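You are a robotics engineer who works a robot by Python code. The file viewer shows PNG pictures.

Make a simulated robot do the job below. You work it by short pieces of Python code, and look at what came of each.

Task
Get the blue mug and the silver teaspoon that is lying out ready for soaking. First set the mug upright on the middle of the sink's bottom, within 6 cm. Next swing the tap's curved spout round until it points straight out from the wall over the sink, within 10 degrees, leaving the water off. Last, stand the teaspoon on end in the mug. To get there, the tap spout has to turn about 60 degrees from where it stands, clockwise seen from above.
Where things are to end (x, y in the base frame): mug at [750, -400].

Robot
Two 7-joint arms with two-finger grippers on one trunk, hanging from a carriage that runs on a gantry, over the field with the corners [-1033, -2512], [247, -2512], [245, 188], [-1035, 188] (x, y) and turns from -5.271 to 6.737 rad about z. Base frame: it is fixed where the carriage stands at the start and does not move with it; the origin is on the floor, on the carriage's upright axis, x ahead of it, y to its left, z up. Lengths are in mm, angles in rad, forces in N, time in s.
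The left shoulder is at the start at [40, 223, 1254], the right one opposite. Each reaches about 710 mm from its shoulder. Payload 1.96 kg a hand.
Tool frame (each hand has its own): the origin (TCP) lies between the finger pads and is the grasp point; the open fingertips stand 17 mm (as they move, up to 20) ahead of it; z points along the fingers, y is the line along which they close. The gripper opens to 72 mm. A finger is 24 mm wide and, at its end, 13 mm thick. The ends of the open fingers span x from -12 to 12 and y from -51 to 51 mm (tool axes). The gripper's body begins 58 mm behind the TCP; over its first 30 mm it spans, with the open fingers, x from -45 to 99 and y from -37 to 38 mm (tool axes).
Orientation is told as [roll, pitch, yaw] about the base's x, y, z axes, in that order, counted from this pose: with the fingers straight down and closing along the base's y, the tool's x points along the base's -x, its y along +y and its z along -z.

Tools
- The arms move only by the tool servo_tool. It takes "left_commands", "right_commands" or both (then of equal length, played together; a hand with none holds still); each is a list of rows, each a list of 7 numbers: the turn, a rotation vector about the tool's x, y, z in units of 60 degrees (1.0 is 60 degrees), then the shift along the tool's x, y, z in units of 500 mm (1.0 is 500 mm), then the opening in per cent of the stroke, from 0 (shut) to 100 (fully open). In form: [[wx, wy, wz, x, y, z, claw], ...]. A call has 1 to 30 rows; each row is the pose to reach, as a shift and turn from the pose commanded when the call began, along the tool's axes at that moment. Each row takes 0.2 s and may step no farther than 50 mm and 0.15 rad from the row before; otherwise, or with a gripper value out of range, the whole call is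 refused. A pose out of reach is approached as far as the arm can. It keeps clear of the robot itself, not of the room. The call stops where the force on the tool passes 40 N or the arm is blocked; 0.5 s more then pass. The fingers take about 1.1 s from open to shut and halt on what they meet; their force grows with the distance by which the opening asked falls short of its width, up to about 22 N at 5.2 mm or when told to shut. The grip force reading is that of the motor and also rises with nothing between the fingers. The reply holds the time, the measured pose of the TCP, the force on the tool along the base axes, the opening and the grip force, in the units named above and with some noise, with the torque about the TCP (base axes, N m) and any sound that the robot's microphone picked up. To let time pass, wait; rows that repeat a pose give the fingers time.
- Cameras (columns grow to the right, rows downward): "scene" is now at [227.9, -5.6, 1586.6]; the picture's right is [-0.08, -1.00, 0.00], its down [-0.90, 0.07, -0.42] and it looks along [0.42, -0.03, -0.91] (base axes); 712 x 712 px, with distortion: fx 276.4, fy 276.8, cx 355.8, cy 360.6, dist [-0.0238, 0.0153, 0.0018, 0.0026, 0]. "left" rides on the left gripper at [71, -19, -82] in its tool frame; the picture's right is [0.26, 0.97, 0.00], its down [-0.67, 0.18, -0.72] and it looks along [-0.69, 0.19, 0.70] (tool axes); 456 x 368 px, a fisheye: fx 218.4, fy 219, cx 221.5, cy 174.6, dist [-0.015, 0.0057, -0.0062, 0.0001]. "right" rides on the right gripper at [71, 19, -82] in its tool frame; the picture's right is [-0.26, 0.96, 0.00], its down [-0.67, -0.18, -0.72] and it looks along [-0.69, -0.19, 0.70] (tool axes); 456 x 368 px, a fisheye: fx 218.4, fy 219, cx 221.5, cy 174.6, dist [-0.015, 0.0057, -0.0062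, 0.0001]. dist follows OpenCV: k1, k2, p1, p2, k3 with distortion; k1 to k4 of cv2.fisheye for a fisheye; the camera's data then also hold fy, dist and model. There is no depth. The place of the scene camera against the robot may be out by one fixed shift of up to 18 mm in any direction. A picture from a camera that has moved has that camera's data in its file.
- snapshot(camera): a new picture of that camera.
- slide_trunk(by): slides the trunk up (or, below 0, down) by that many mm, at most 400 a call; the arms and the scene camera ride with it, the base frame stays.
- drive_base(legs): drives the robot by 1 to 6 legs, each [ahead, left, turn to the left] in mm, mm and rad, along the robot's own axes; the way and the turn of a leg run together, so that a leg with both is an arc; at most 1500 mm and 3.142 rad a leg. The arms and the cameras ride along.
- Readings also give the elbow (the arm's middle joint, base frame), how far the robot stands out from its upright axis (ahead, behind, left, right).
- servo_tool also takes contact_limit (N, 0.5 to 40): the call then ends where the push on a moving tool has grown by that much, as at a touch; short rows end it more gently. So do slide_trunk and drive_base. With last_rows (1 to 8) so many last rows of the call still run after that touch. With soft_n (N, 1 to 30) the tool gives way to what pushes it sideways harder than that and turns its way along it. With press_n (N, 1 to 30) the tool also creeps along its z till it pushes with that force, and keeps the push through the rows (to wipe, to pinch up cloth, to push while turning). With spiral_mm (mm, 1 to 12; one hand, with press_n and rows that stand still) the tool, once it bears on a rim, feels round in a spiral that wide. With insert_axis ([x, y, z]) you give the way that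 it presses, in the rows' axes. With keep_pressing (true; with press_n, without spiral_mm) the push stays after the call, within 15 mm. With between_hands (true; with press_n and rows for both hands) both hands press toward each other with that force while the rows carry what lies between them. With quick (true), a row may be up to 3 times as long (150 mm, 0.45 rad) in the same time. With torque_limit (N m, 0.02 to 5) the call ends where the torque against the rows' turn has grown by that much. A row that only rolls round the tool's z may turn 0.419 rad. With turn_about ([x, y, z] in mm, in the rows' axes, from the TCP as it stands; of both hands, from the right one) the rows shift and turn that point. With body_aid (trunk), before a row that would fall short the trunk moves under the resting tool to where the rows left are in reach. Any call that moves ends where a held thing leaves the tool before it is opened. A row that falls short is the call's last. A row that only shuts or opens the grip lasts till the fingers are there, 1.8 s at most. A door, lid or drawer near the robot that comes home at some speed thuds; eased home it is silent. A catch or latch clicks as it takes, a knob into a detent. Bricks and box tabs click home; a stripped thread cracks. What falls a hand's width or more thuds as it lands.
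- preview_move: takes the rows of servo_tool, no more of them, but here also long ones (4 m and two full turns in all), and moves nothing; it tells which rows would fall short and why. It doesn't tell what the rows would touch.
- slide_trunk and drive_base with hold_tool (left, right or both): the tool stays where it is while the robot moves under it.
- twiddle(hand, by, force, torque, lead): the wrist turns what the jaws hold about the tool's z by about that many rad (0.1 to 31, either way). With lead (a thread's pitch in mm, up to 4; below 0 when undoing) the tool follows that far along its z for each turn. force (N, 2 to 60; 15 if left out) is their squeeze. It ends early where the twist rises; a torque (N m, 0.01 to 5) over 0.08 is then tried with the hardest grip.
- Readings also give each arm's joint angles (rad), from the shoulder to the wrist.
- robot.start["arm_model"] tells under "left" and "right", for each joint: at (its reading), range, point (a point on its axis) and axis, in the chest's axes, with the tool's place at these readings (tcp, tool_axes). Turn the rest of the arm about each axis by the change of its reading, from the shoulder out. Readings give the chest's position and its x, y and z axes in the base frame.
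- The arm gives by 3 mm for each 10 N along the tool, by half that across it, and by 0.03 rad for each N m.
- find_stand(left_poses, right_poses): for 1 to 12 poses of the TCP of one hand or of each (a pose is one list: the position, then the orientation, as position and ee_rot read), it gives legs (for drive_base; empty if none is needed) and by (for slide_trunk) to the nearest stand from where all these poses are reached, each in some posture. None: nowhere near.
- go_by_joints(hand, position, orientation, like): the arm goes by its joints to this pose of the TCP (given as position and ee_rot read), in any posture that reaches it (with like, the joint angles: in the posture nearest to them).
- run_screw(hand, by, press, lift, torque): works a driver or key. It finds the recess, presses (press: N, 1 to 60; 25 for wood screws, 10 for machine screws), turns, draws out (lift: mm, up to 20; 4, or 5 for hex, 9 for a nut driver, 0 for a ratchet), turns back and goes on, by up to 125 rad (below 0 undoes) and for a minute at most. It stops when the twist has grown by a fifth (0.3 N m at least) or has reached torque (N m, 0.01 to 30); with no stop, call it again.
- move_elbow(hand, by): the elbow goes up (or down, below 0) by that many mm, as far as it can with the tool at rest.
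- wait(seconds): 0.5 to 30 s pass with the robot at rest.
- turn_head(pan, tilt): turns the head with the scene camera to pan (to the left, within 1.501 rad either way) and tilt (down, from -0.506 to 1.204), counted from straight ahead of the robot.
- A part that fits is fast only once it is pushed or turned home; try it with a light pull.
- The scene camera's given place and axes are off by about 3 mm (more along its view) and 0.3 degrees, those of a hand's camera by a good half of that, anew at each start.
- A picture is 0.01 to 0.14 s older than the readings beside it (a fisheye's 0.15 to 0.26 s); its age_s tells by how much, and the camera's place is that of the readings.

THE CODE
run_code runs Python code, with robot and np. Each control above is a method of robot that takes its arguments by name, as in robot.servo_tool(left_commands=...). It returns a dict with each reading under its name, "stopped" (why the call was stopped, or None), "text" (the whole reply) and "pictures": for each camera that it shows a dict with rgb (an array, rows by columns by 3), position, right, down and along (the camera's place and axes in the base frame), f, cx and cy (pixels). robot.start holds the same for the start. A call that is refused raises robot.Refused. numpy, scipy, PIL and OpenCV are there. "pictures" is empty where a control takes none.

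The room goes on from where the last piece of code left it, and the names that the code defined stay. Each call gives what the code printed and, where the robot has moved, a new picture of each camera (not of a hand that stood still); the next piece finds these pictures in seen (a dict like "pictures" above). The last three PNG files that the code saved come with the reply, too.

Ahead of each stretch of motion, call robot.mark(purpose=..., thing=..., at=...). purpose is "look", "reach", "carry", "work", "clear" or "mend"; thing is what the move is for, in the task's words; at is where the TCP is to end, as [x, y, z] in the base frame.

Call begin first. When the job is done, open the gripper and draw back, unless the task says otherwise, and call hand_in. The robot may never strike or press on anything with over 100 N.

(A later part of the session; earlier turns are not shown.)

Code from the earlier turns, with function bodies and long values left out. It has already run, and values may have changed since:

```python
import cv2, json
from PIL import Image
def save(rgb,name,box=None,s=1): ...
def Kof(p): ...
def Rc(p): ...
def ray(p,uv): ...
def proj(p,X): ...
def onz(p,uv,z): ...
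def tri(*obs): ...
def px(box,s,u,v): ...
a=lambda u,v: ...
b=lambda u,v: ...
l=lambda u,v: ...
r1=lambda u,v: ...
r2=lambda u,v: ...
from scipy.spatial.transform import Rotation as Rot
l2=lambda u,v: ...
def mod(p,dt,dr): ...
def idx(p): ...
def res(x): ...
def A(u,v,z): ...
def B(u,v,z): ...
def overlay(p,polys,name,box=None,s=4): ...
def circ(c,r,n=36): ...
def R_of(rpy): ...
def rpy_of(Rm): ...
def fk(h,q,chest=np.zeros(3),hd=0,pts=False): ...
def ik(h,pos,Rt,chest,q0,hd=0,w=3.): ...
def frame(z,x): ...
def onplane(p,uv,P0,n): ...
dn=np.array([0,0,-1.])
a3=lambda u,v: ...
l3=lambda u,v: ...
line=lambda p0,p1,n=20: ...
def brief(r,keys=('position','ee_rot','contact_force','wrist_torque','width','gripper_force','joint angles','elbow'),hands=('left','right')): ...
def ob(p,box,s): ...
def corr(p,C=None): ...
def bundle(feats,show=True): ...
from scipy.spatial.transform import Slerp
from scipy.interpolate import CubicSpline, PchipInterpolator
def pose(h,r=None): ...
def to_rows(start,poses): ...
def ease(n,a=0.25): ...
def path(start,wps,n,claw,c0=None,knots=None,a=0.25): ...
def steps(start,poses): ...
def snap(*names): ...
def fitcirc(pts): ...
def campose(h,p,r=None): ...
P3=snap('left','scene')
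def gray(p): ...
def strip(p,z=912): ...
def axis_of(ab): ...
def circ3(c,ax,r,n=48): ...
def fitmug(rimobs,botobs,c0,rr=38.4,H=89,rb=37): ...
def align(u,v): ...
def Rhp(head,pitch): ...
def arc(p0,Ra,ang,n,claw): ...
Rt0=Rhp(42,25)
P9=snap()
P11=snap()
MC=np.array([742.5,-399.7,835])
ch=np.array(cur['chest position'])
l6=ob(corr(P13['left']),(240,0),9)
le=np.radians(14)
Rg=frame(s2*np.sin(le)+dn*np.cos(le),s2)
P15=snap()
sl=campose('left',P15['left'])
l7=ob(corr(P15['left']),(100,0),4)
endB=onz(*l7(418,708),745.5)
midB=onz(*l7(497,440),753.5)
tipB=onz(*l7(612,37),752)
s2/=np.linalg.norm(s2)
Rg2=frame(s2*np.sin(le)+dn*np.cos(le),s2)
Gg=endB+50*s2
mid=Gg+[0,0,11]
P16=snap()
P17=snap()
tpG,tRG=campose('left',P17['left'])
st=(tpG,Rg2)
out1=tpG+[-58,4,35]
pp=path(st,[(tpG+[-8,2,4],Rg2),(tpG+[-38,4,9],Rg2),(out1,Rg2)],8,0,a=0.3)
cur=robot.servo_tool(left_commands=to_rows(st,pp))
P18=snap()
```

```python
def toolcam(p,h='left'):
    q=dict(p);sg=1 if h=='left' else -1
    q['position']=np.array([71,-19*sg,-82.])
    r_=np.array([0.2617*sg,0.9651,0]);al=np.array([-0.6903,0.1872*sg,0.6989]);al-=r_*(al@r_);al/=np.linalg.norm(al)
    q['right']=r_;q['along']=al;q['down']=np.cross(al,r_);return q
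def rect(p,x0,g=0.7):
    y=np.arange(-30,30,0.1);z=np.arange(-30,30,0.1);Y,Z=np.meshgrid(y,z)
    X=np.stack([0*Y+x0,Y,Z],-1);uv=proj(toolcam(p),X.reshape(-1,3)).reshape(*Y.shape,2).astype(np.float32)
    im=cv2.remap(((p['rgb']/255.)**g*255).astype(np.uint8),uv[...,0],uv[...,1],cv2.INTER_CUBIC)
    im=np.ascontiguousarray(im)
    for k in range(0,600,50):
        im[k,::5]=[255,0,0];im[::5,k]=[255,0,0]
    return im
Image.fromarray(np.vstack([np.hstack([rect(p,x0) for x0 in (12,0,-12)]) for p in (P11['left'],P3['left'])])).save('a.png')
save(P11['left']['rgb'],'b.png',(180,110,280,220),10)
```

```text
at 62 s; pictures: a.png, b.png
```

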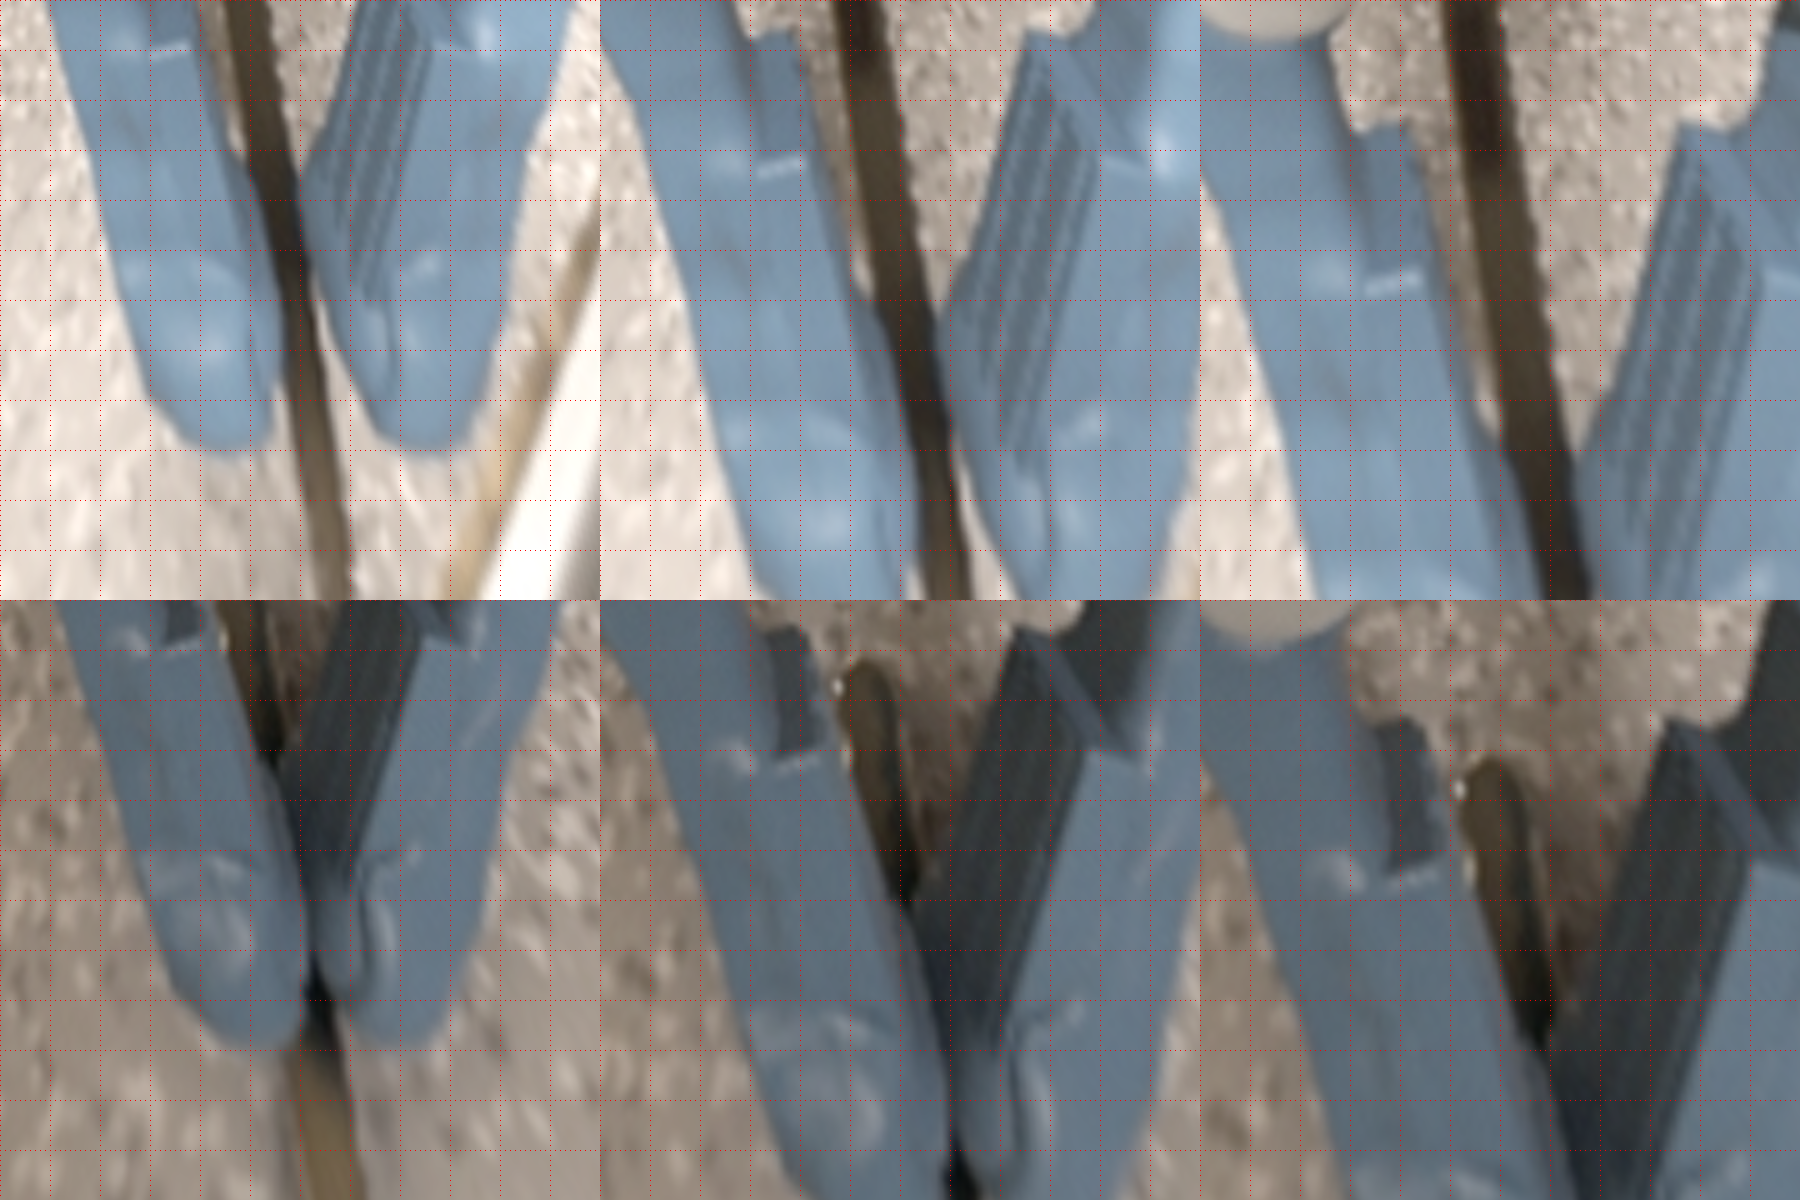

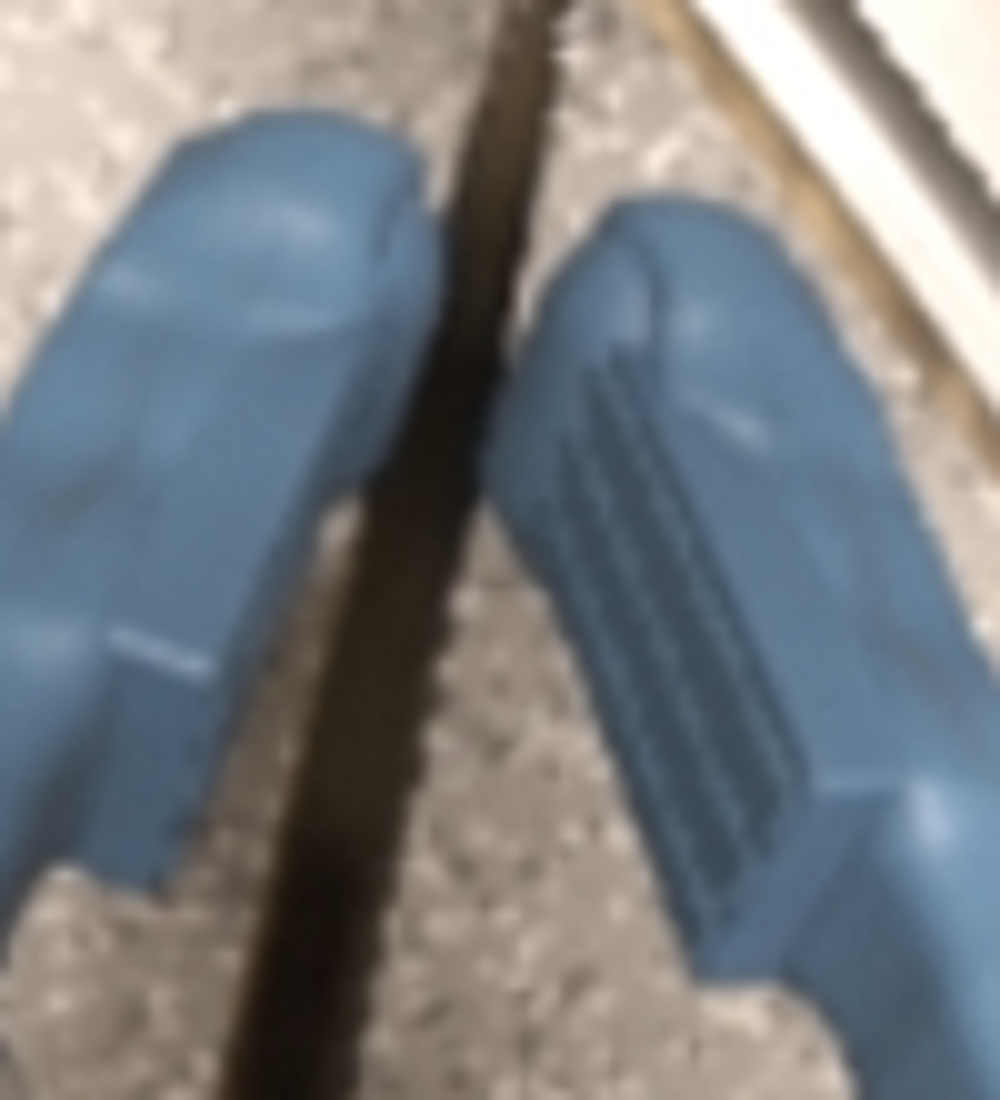

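```python
P19=snap();l8=ob(corr(P19['left']),(140,0),4.5)
endC=onz(*l8(302,955),744);tipC=onz(*l8(298,22),750.5);neckC=onz(*l8(309,450),754.5);print(endC,tipC,neckC,np.linalg.norm(endC-tipC),np.linalg.norm((endC-neckC)[:2]))
overlay(corr(P19['left']),[np.array([endC,tipC,neckC])],'a.png',(140,0,320,240),3)
# sink's left wall: foot and top edge
pc=corr(P11['scene'])
print('foot',[onz(pc,uv,745).round() for uv in [(290,345),(290,400),(290,440)]],'top',[onz(pc,uv,911).round() for uv in [(267,310),(264,370),(261,425)]])
# the hand's outline, from the right hand at the spout
tp9=np.array([844.8,-605.7,1183.1])
pl=[np.array([tp9+Rt0@np.array([x,y,z]) for z in (-58,-88,-118,-148) for y in (0,) for x in (-45,-65)])]
overlay(corr(P9['scene']),pl,'b.png',(470,140,712,300),5)
tp11,tR11=campose('right',P11['right'],{'right_position':[0,0,0],'right_ee_rot':[0.004,-0.789,0.085]})
pl=[np.array([tp11+tR11@np.array([x,y,z]) for z in (-58,-88,-118,-148) for y in (0,) for x in (-45,-65)])]
overlay(corr(P11['scene']),pl,'c.png',(500,260,712,450),5)
```

```text
[ 779.109 -241.088  744.   ] [ 708.211 -361.59   750.5  ] [ 733.191 -315.438  754.5  ] 139.96260675651823 87.38646696198391
foot [array([ 875., -190.,  745.]), array([ 706., -193.,  745.]), array([ 601., -194.,  745.])] top [array([ 884., -169.,  911.]), array([ 726., -171.,  911.]), array([ 606., -172.,  911.])]
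at 62 s; pictures: a.png, b.png, c.png
```

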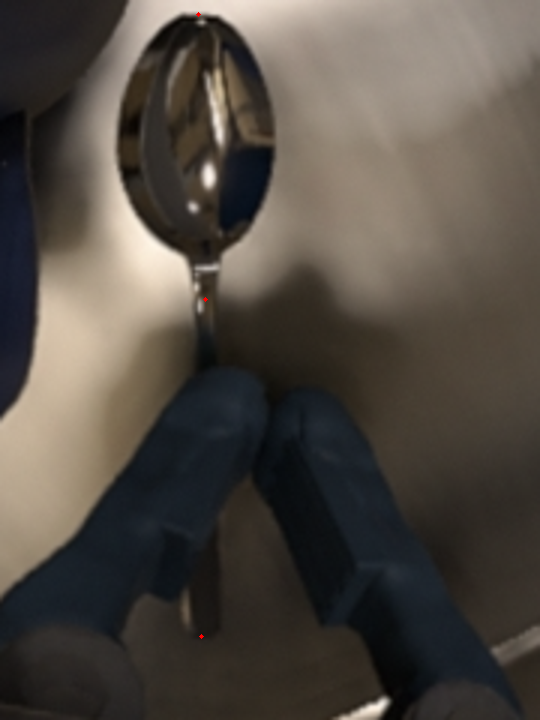

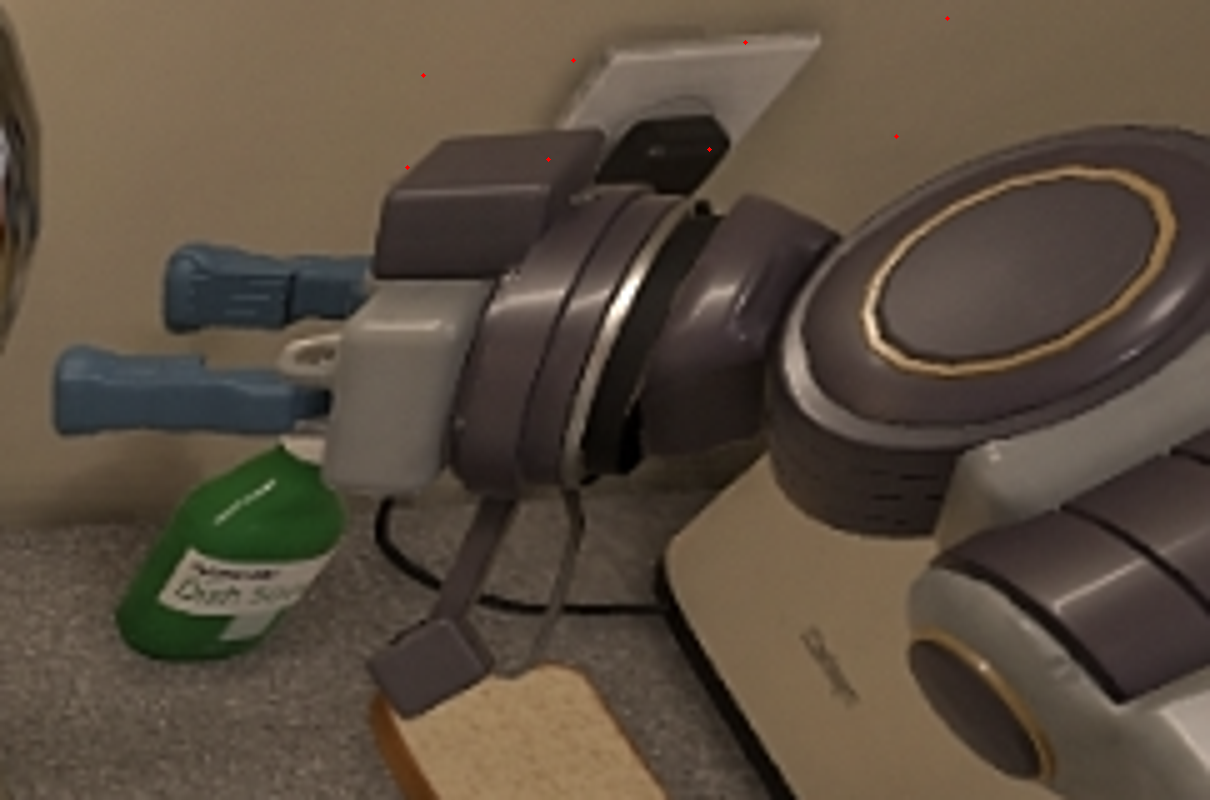

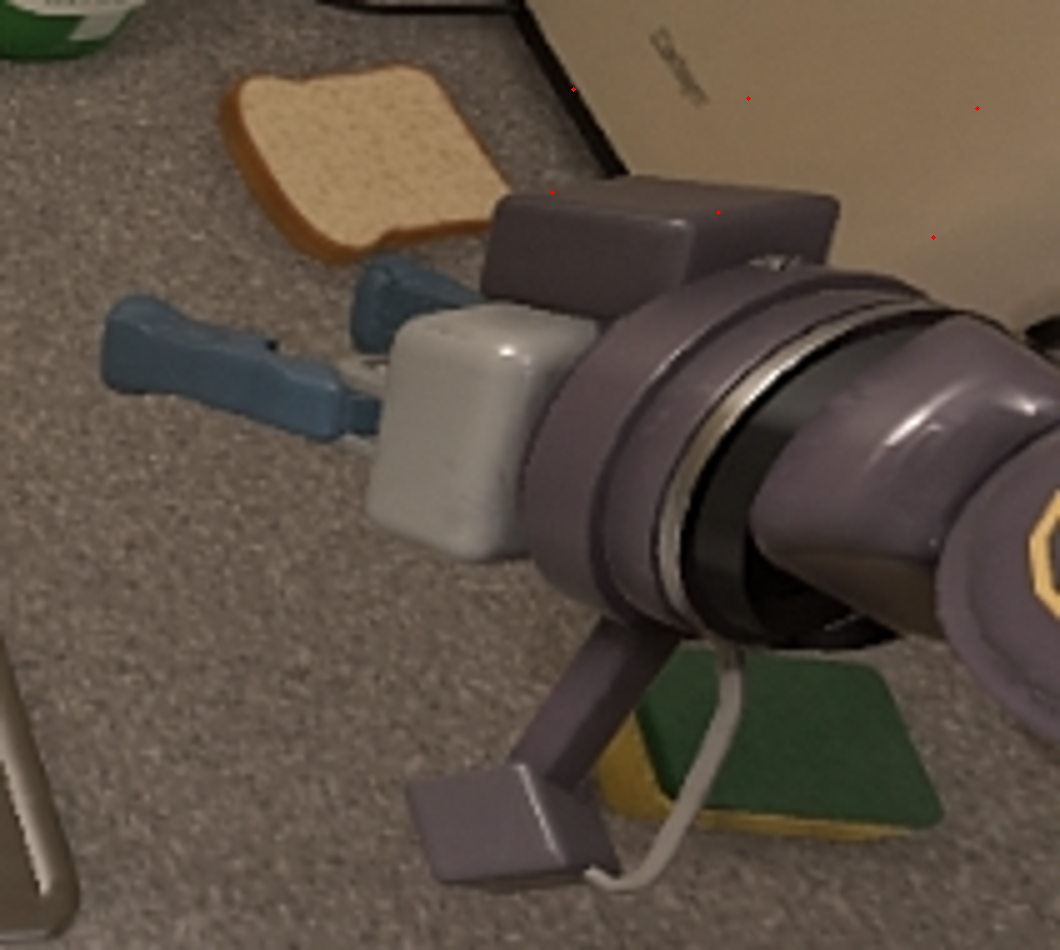

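```python
ht=onz(corr(P9['scene']),(337.6,370.8),795);print('handle tip',ht)
hdir=(ht-MC)*[1,1,0];hdir/=np.linalg.norm(hdir);hn=np.cross(hdir,[0,0,1]);print(hdir,hn)
pL=corr(P19['left'])
outl=[(37,75),(44,105),(65,135),(95,152),(125,149),(146,128),(153,90),(151,45)]
for off in (-7,0,7): print(off,[onplane(pL,uv,MC+off*hn,hn).round().tolist() for uv in outl])
t_=np.linspace(-np.pi/2,np.pi/2,25)
HP=np.array([MC*[1,1,0]+hdir*(38+38*np.cos(t))+[0,0,792+34*np.sin(t)]+o*hn for t in t_ for o in (-8,0,8)])
overlay(pL,[HP,circ(MC,41)],'a.png',(0,0,260,240),4)
s3=(tipC-endC)*[1,1,0];s3/=np.linalg.norm(s3)
def handpts(w):
    out=[]
    for z in np.arange(-58,18,3):
        f=(z+58)/70;yi=(1-f)*19+f*w/2
        for sg in(-1,1):
            for y in (yi,yi+7,yi+15):
                for x in(-12,0,12): out.append([x,sg*y,z])
    for x in(-45,0,22):
        for y in(-38,-19,0,19,38): out.append([x,y,-58])
    for y in (-37,-19,0): out+= [[82,y,-70],[99,y,-88],[60,y,-90]]
    return np.array(out)
MP=np.vstack([HP]+[circ(MC-[0,0,d],41,72) for d in range(0,90,10)])
from scipy.spatial.distance import cdist
for lam in (25,30,35):
    le=np.radians(lam);Rg3=frame(s3*np.sin(le)+dn*np.cos(le),s3)
    pin=neckC-9*s3;pin[2]=752.5;T3=pin-12*Rg3[:,2]
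    q,e,er=ik('left',T3,Rg3,ch,np.array(cur['left_joint angles']),-0.297)
    print(lam,T3,cdist(T3+handpts(18)@Rg3.T,MP).min().round(1),q,round(e,1),fk('left',q,ch,-0.297,pts=True)[2][3:6].round().tolist())
```

```text
handle tip [ 759.817 -327.376  795.   ]
[ 0.233  0.973 -0.   ] [ 0.973 -0.233  0.   ]
-7 [[746.0, -354.0, 837.0], [748.0, -348.0, 839.0], [749.0, -341.0, 837.0], [751.0, -334.0, 831.0], [752.0, -328.0, 818.0], [753.0, -327.0, 797.0], [751.0, -336.0, 770.0], [745.0, -359.0, 743.0]]
0 [[753.0, -358.0, 830.0], [754.0, -351.0, 831.0], [756.0, -342.0, 829.0], [758.0, -333.0, 821.0], [760.0, -326.0, 805.0], [761.0, -324.0, 779.0], [758.0, -336.0, 747.0], [751.0, -364.0, 713.0]]
7 [[759.0, -362.0, 822.0], [761.0, -353.0, 824.0], [763.0, -343.0, 821.0], [766.0, -333.0, 812.0], [768.0, -324.0, 793.0], [768.0, -321.0, 762.0], [765.0, -335.0, 723.0], [757.0, -369.0, 683.0]]
25 [ 740.326 -303.31   763.376] 6.0 [ 1.662  0.263  0.237  1.07  -0.184 -0.78   1.239] 0.0 [[606.0, -164.0, 1120.0], [741.0, -211.0, 972.0], [777.0, -240.0, 920.0]]
30 [ 740.797 -302.51   762.892] 7.8 [ 1.603  0.316  0.3    0.997 -0.222 -0.857  1.221] 0.0 [[606.0, -152.0, 1106.0], [746.0, -197.0, 961.0], [785.0, -228.0, 913.0]]
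35 [ 741.245 -301.749  762.33 ] 9.3 [ 1.532  0.362  0.384  0.91  -0.245 -0.946  1.199] 0.1 [[605.0, -141.0, 1089.0], [750.0, -184.0, 949.0], [791.0, -216.0, 904.0]]
at 62 s; pictures: a.png
```

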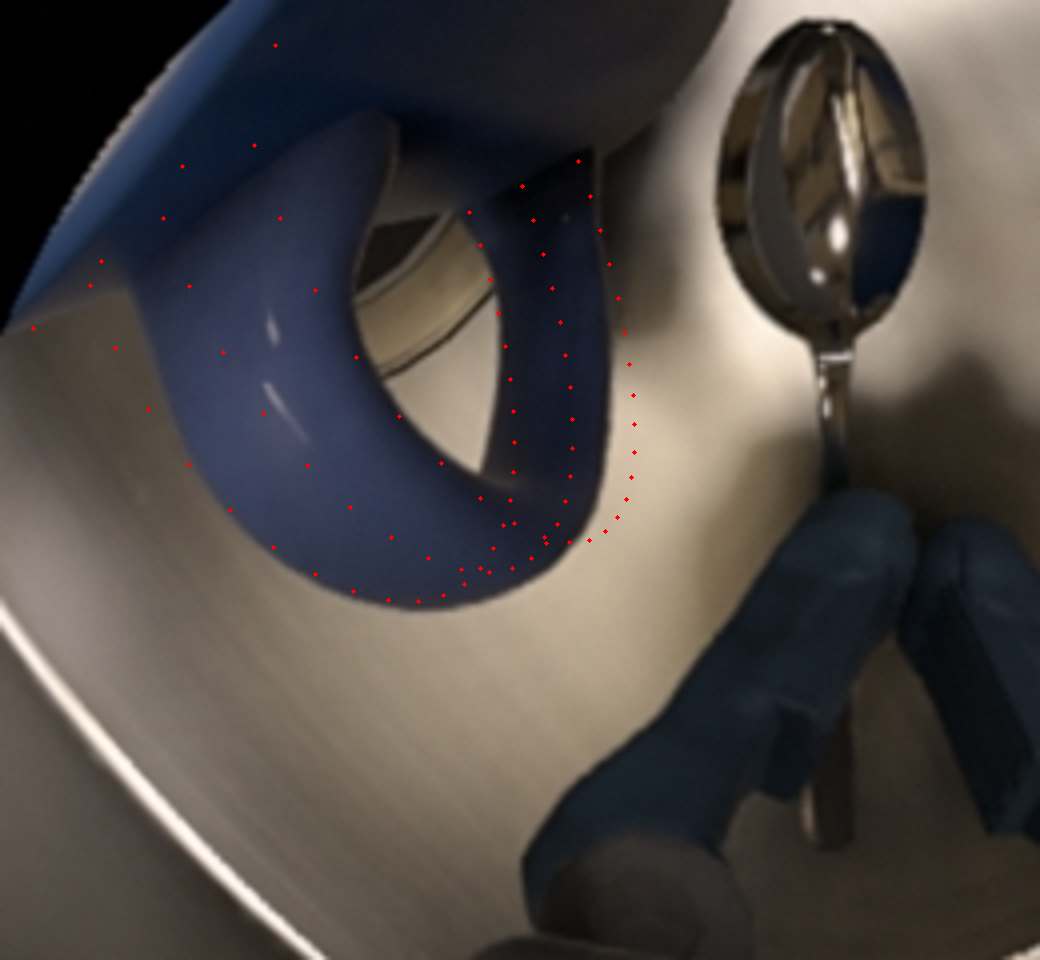

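```python
le=np.radians(28);Rg3=frame(s3*np.sin(le)+dn*np.cos(le),s3)
pin=neckC-9*s3;pin[2]=752.5;T3=pin-12*Rg3[:,2]
sl=campose('left',P19['left']);pre3=T3+[0,0,14]
pp=path(sl,[(sl[0]+[0,-3,9],Slerp([0,1],Rot.from_matrix([sl[1],Rg3]))(0.3).as_matrix()),(pre3,Rg3)],6,26,a=0.3);print(steps(sl,pp))
robot.mark(purpose='mend',thing='silver teaspoon',at=T3.tolist())
cur=robot.servo_tool(left_commands=to_rows(sl,pp));brief(cur,hands=('left',))
P20=snap();print(campose('left',P20['left'])[0],pre3)
def bright(p,g=0.65):
    q=dict(p);q['rgb']=((p['rgb']/255.)**g*255).astype(np.uint8);return q
overlay(corr(bright(P20['left'])),[np.array([endC,tipC,neckC,pin])],'a.png',(140,20,320,260),4.5)
```

```text
(np.float64(6.4), np.float64(0.081))
t 63.6 stopped None base [242.7, -346.5, -0.293] chest [243.2, -350.1, 1124.4]
  left {'position': [740.0, -303.1, 776.5], 'ee_rot': [0.004, 0.486, 1.042], 'contact_force': [0.0, -0.7, -0.3], 'wrist_torque': [-0.02, -0.01, -0.03], 'width': 18.6, 'gripper_force': 0.1, 'joint angles': [1.684, 0.302, 0.253, 1.091, -0.209, -0.817, 1.237], 'elbow': [605.5, -153.9, 1127.9]}
[ 740.579 -304.484  776.799] [ 740.611 -302.825  777.095]
at 64 s; pictures: scene, left, a.png
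```

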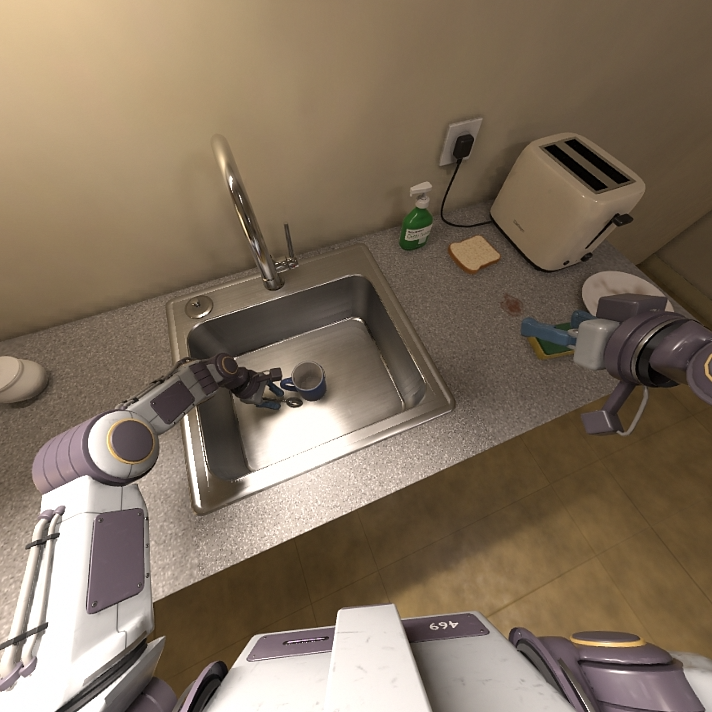

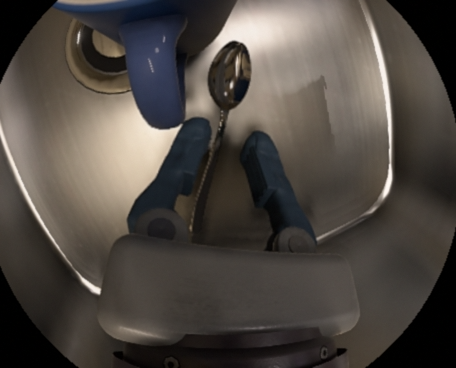

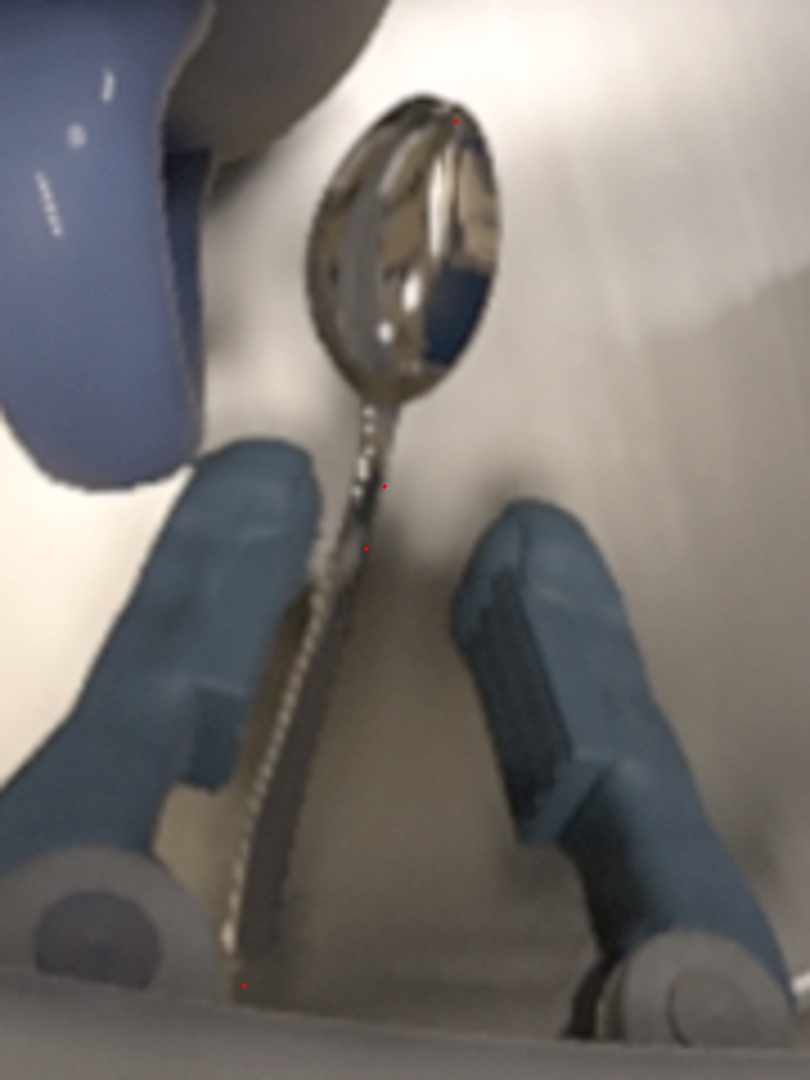

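```python
l9=ob(corr(P20['left']),(140,20),4.5)
tipD=onz(*l9(432,95),750.5);nk=onz(*l9(364,480),754);hm=onz(*l9(325,620),751.5);he=onz(*l9(250,940),744.5);bw=onz(*l9(383,402),752)
print(tipD,bw,nk,hm,he,[np.linalg.norm((tipD-x)[:2]).round(1) for x in (bw,nk,hm,he)])
s4=(nk-hm)*[1,1,0];s4/=np.linalg.norm(s4);print(s4,s3)
d_nk=np.linalg.norm((tipD-nk)[:2]);pin=nk-(61-d_nk)*s4;pin[2]=752.5
s5=(s4+s3);s5/=np.linalg.norm(s5);Rg4=frame(s5*np.sin(le)+dn*np.cos(le),s5)
T4=pin-12*Rg4[:,2];print(pin,T4)
st=(campose('left',P20['left'])[0],Rg3)
assert np.linalg.norm((T4-st[0])[:2])<6
pp=[(np.r_[(st[0][:2]+T4[:2])/2,775.],Rg4,26)]+[(np.r_[T4[:2],z],Rg4,26) for z in (772,769,766,764,762,760,758)]
cur=robot.servo_tool(left_commands=to_rows(st,pp),contact_limit=2.5);brief(cur,hands=('left',))
P21=snap();print(campose('left',P21['left'])[0])
save(bright(P21['left'])['rgb'],'a.png',(140,20,320,260),4.5)
```

```text
[ 710.405 -366.237  750.5  ] [ 729.786 -326.165  752.   ] [ 735.499 -317.002  754.   ] [ 746.209 -299.588  751.5  ] [ 774.783 -249.872  744.5  ] [np.float64(44.5), np.float64(55.3), np.float64(75.7), np.float64(133.0)]
[-0.524 -0.852  0.   ] [-0.507 -0.862  0.   ]
[ 738.506 -312.114  752.5  ] [ 741.41  -307.287  763.095]
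t 66.0 stopped stopped in row 8 (left hand): the force on the tool changed by as much as was asked; the commanded pose now lies on the row's line, as far along as the tool got base [242.7, -346.5, -0.293] chest [243.2, -350.0, 1124.4]
  left {'position': [740.3, -304.3, 760.2], 'ee_rot': [0.003, 0.487, 1.033], 'contact_force': [-0.6, 0.5, 0.1], 'wrist_torque': [0.03, -0.03, 0.0], 'width': 18.6, 'gripper_force': 0.2, 'joint angles': [1.614, 0.288, 0.271, 1.014, -0.213, -0.829, 1.229], 'elbow': [607.0, -159.8, 1109.0]}
[ 739.969 -305.587  760.858]
at 66 s; pictures: scene, left, a.png
```

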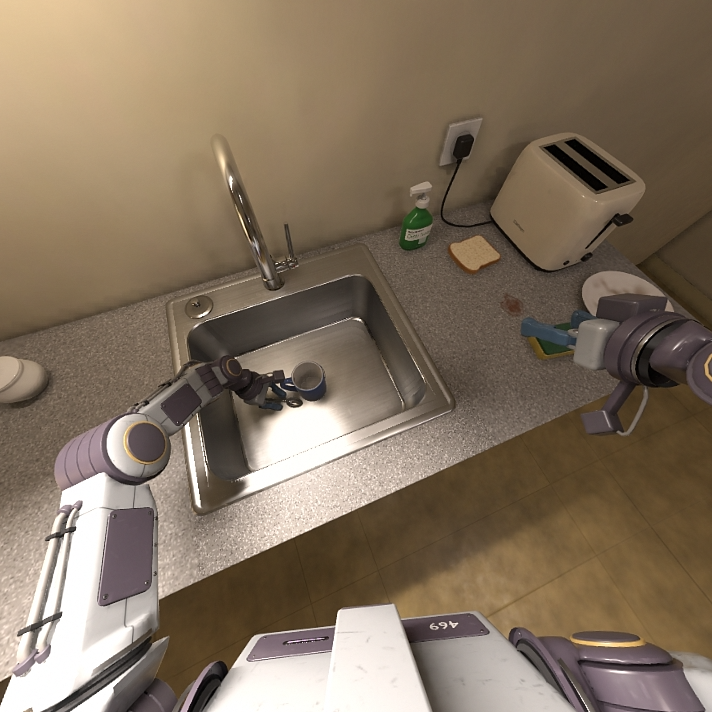

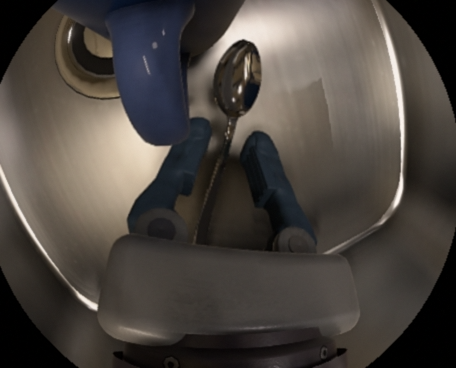

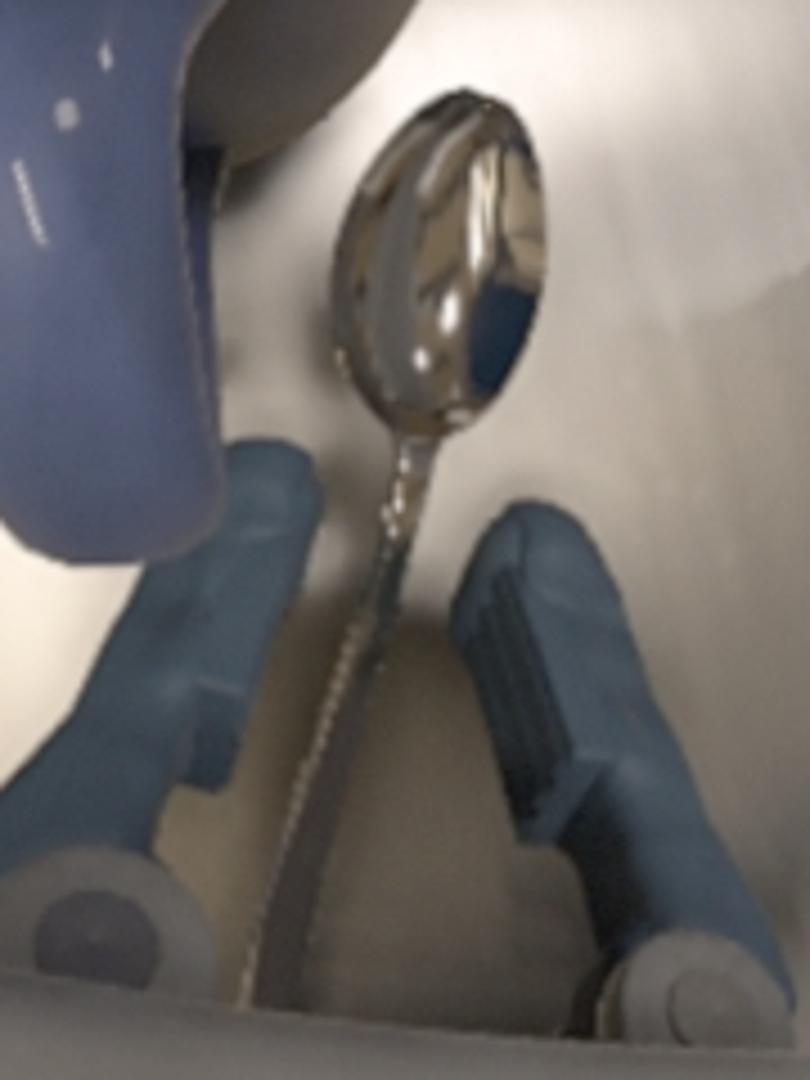

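```python
tp21=campose('left',P21['left'])[0];st=(tp21,Rg4)
cur=robot.servo_tool(left_commands=to_rows(st,[(tp21+[0,0,0.7],Rg4,0)]*3));brief(cur,hands=('left',))
P22=snap();cur_s2=cur
save(bright(P22['left'])['rgb'],'a.png',(140,20,320,260),4.5)
```

```text
t 67.1 stopped None base [242.7, -346.5, -0.293] chest [243.3, -350.0, 1124.4]
  left {'position': [740.8, -304.8, 760.4], 'ee_rot': [0.003, 0.487, 1.033], 'contact_force': [0.1, -0.1, -0.3], 'wrist_torque': [0.02, 0.02, -0.02], 'width': 2.3, 'gripper_force': 18.8, 'joint angles': [1.618, 0.288, 0.271, 1.018, -0.213, -0.827, 1.229], 'elbow': [606.5, -159.8, 1108.8]}
at 67 s; pictures: scene, left, a.png
```

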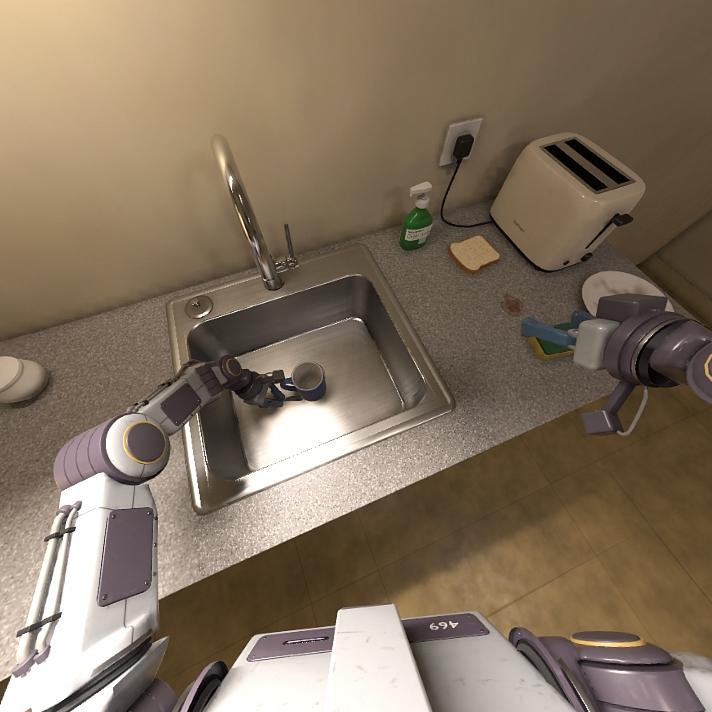

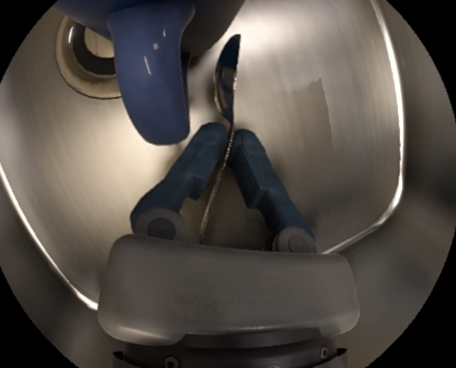

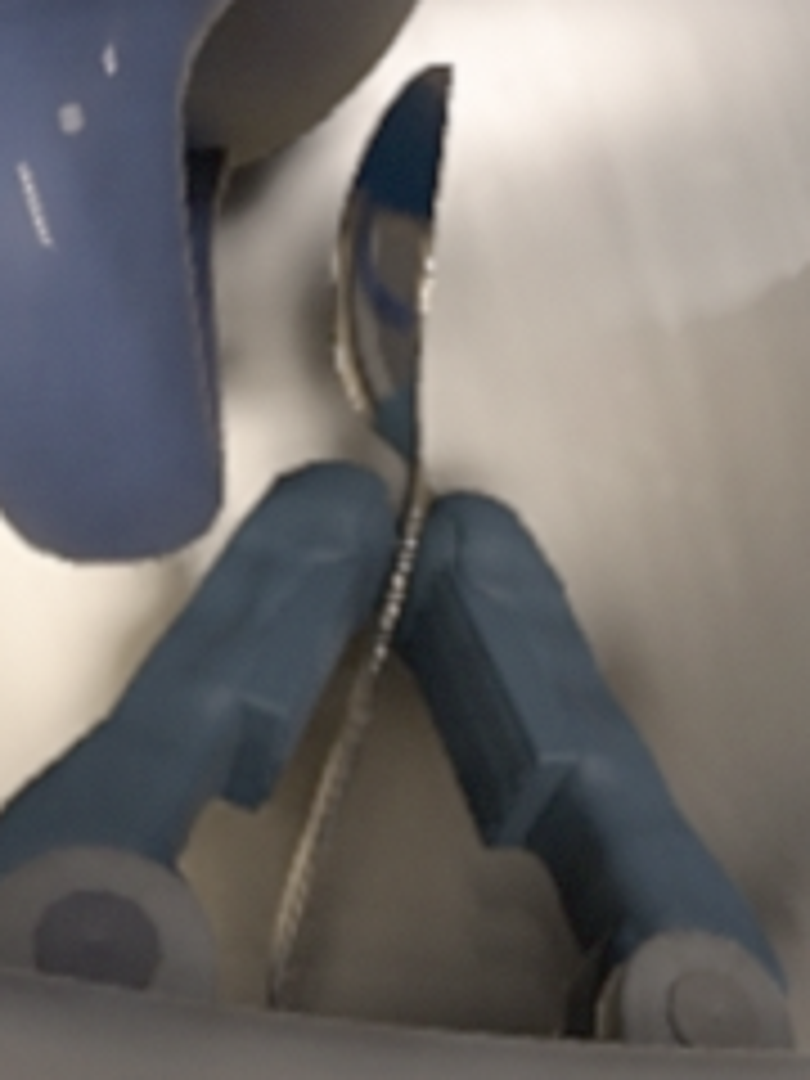

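```python
def Ryl(psi,lam):
    sv=np.array([np.cos(np.radians(psi)),np.sin(np.radians(psi)),0]);l_=np.radians(lam)
    return frame(sv*np.sin(l_)+dn*np.cos(l_),sv)
def path5(wps,n,claw,knots=None,a=0.3):
    W=np.array(wps,float)
    if knots is None:
        D=np.diff(W,axis=0);d=np.maximum(np.linalg.norm(D[:,:3],axis=1)/30,np.linalg.norm(D[:,3:],axis=1)/8);knots=np.r_[0,np.cumsum(d)/d.sum()]
    V=PchipInterpolator(knots,W)(np.clip(ease(n,a),0,1))
    return [(v[:3],Ryl(v[3],v[4]),claw) for v in V]
psi0=np.degrees(np.arctan2(s5[1],s5[0]))%360
tp22,tR22=campose('left',P22['left']);st=(tp22,Rg4)
w0=[*tp22,psi0,28];w1=[*(tp22+[-7,3,10]),psi0-1,28];w2=[712,-296,815,psi0-22,16]
pp=path5([w0,w1,w2],9,0,a=0.35);print(steps(st,pp),[cdist(p_+handpts(3)@R_.T,MP).min().round(1) for p_,R_,c in pp])
robot.mark(purpose='carry',thing='silver teaspoon',at=[746,-401,828])
cur=robot.servo_tool(left_commands=to_rows(st,pp));brief(cur,hands=('left',))
P23=snap()
save(bright(P23['left'])['rgb'],'a.png',(140,20,320,260),4.5)
save(P23['scene']['rgb'],'b.png',(210,340,340,450),8)
```

```text
(np.float64(12.3), np.float64(0.095)) [np.float64(6.8), np.float64(6.3), np.float64(10.0), np.float64(16.8), np.float64(23.3), np.float64(27.9), np.float64(29.4), np.float64(29.7), np.float64(29.7)]
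t 69.3 stopped None base [242.7, -346.5, -0.293] chest [243.2, -350.1, 1124.4]
  left {'position': [711.9, -294.9, 817.2], 'ee_rot': [0.002, 0.276, 0.648], 'contact_force': [-0.4, 0.0, 0.1], 'wrist_torque': [0.02, 0.0, 0.04], 'width': 2.3, 'gripper_force': 18.3, 'joint angles': [1.955, 0.096, 0.051, 1.393, -0.173, -0.735, 0.986], 'elbow': [595.1, -201.3, 1197.6]}
at 69 s; pictures: scene, left, a.png, b.png
```

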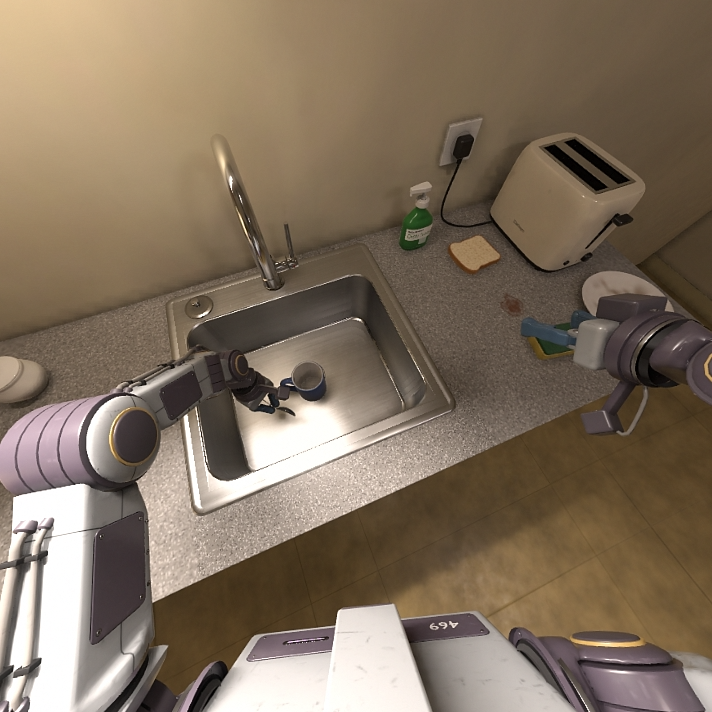

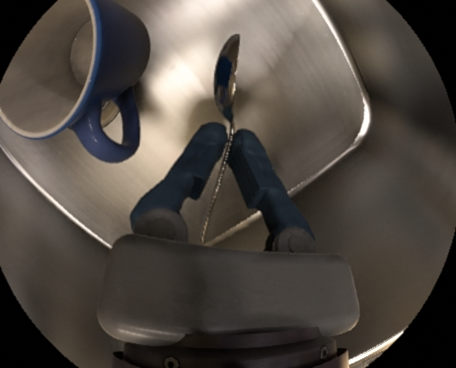

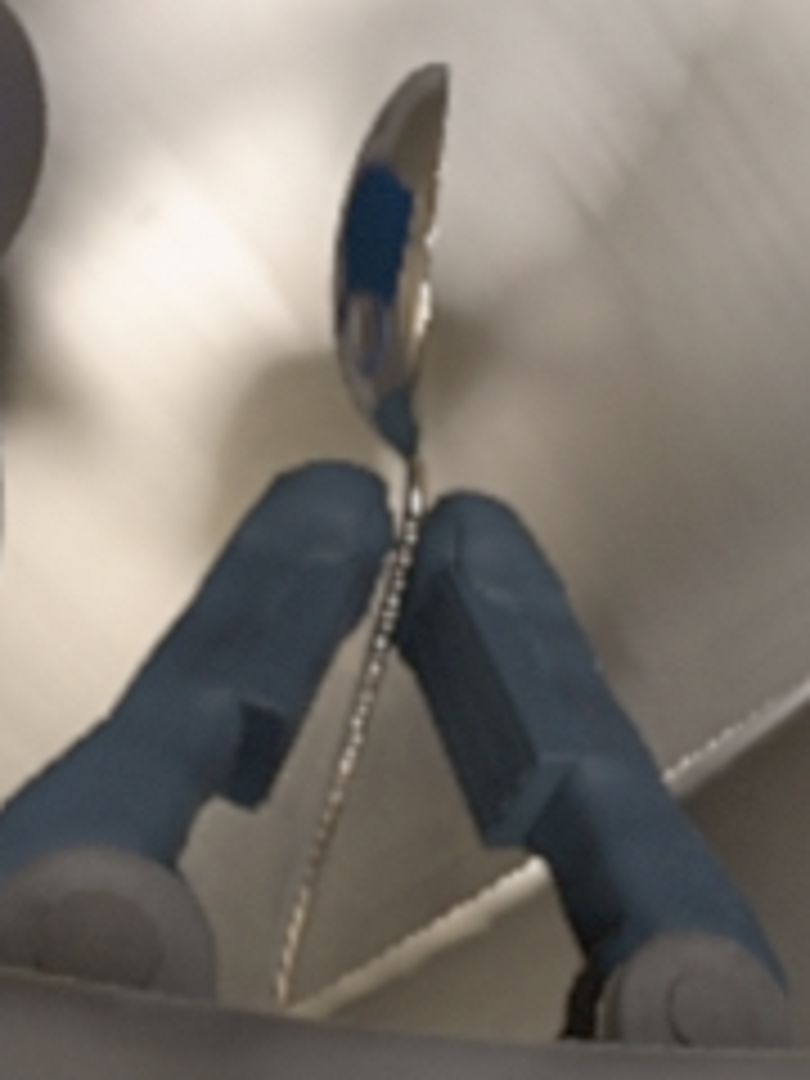

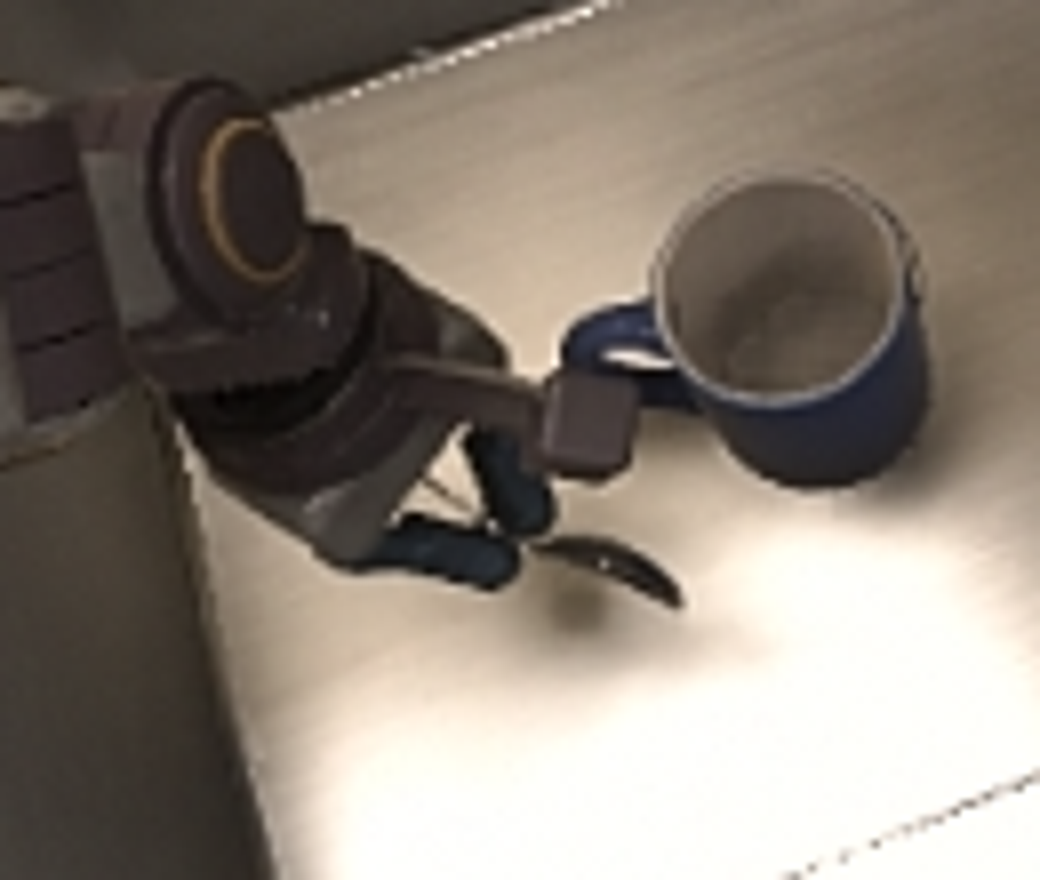

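```python
tp23,tR23=campose('left',P23['left'])
X,e=tri((corr(P23['left']),px((140,20),4.5,443,64)),(corr(P23['scene']),px((210,340),8,684,608)));print(X,e,tR23.T@(X-tp23))
Xg=onz(corr(P22['left']),px((140,20),4.5,448,65),757);sp_tip=tR22.T@(Xg-tp22);print(sp_tip,np.linalg.norm(sp_tip-[0,0,10]))
pinT=np.array([0,0,10.]);sp_end=pinT-(sp_tip-pinT)*[1,-1,1]*76/63;print(sp_end,np.degrees(np.arctan2(sp_tip[0],sp_tip[2]-10)))
hd=-45;h=np.array([np.cos(np.radians(hd)),np.sin(np.radians(hd)),0]);phi=46
Rin=Ryl(hd+180,-phi);print('tip rel',Rin@sp_tip,(Rin@sp_tip)@h,'end',Rin@sp_end)
RIM=np.vstack([circ(MC-[0,0,d],r_,120) for d,r_ in ((0,38.5),(2,36),(2,41),(10,36),(20,35.5),(30,35))])
for dh in (0,3,6,9):
  for zt in (755,760,765):
    T_=MC+dh*h;T_[2]=zt-(Rin@sp_tip)[2]
    print(dh,zt,T_.round(),'tip h',((T_+Rin@sp_tip-MC)@h).round(1),cdist(T_+handpts(12)@Rin.T,RIM).min().round(1),cdist(T_+handpts(12)@Rin.T,HP).min().round(1))
```

```text
[ 668.1 -342.5  805. ] [1.8, 1.8] [57.288 -9.604 27.631]
[55.708 -7.133 33.504] 60.88248150822381
[-67.203  -8.605 -18.354] 67.1244134510646
tip rel [-15.366   5.278 -63.347] -14.597192910066815 end [ 17.59  -29.759  61.092]
0 755 [ 742. -400.  818.] tip h -14.6 0.4 1.2
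0 760 [ 742. -400.  823.] tip h -14.6 1.4 4.8
0 765 [ 742. -400.  828.] tip h -14.6 1.4 7.6
3 755 [ 745. -402.  818.] tip h -11.6 0.8 3.4
3 760 [ 745. -402.  823.] tip h -11.6 0.9 6.0
3 765 [ 745. -402.  828.] tip h -11.6 2.6 8.4
6 755 [ 747. -404.  818.] tip h -8.6 1.2 4.7
6 760 [ 747. -404.  823.] tip h -8.6 1.3 6.7
6 765 [ 747. -404.  828.] tip h -8.6 2.8 9.7
9 755 [ 749. -406.  818.] tip h -5.6 0.8 5.1
9 760 [ 749. -406.  823.] tip h -5.6 2.1 8.0
9 765 [ 749. -406.  828.] tip h -5.6 0.8 11.3
at 69 s; pictures: none, as the robot has not moved
```

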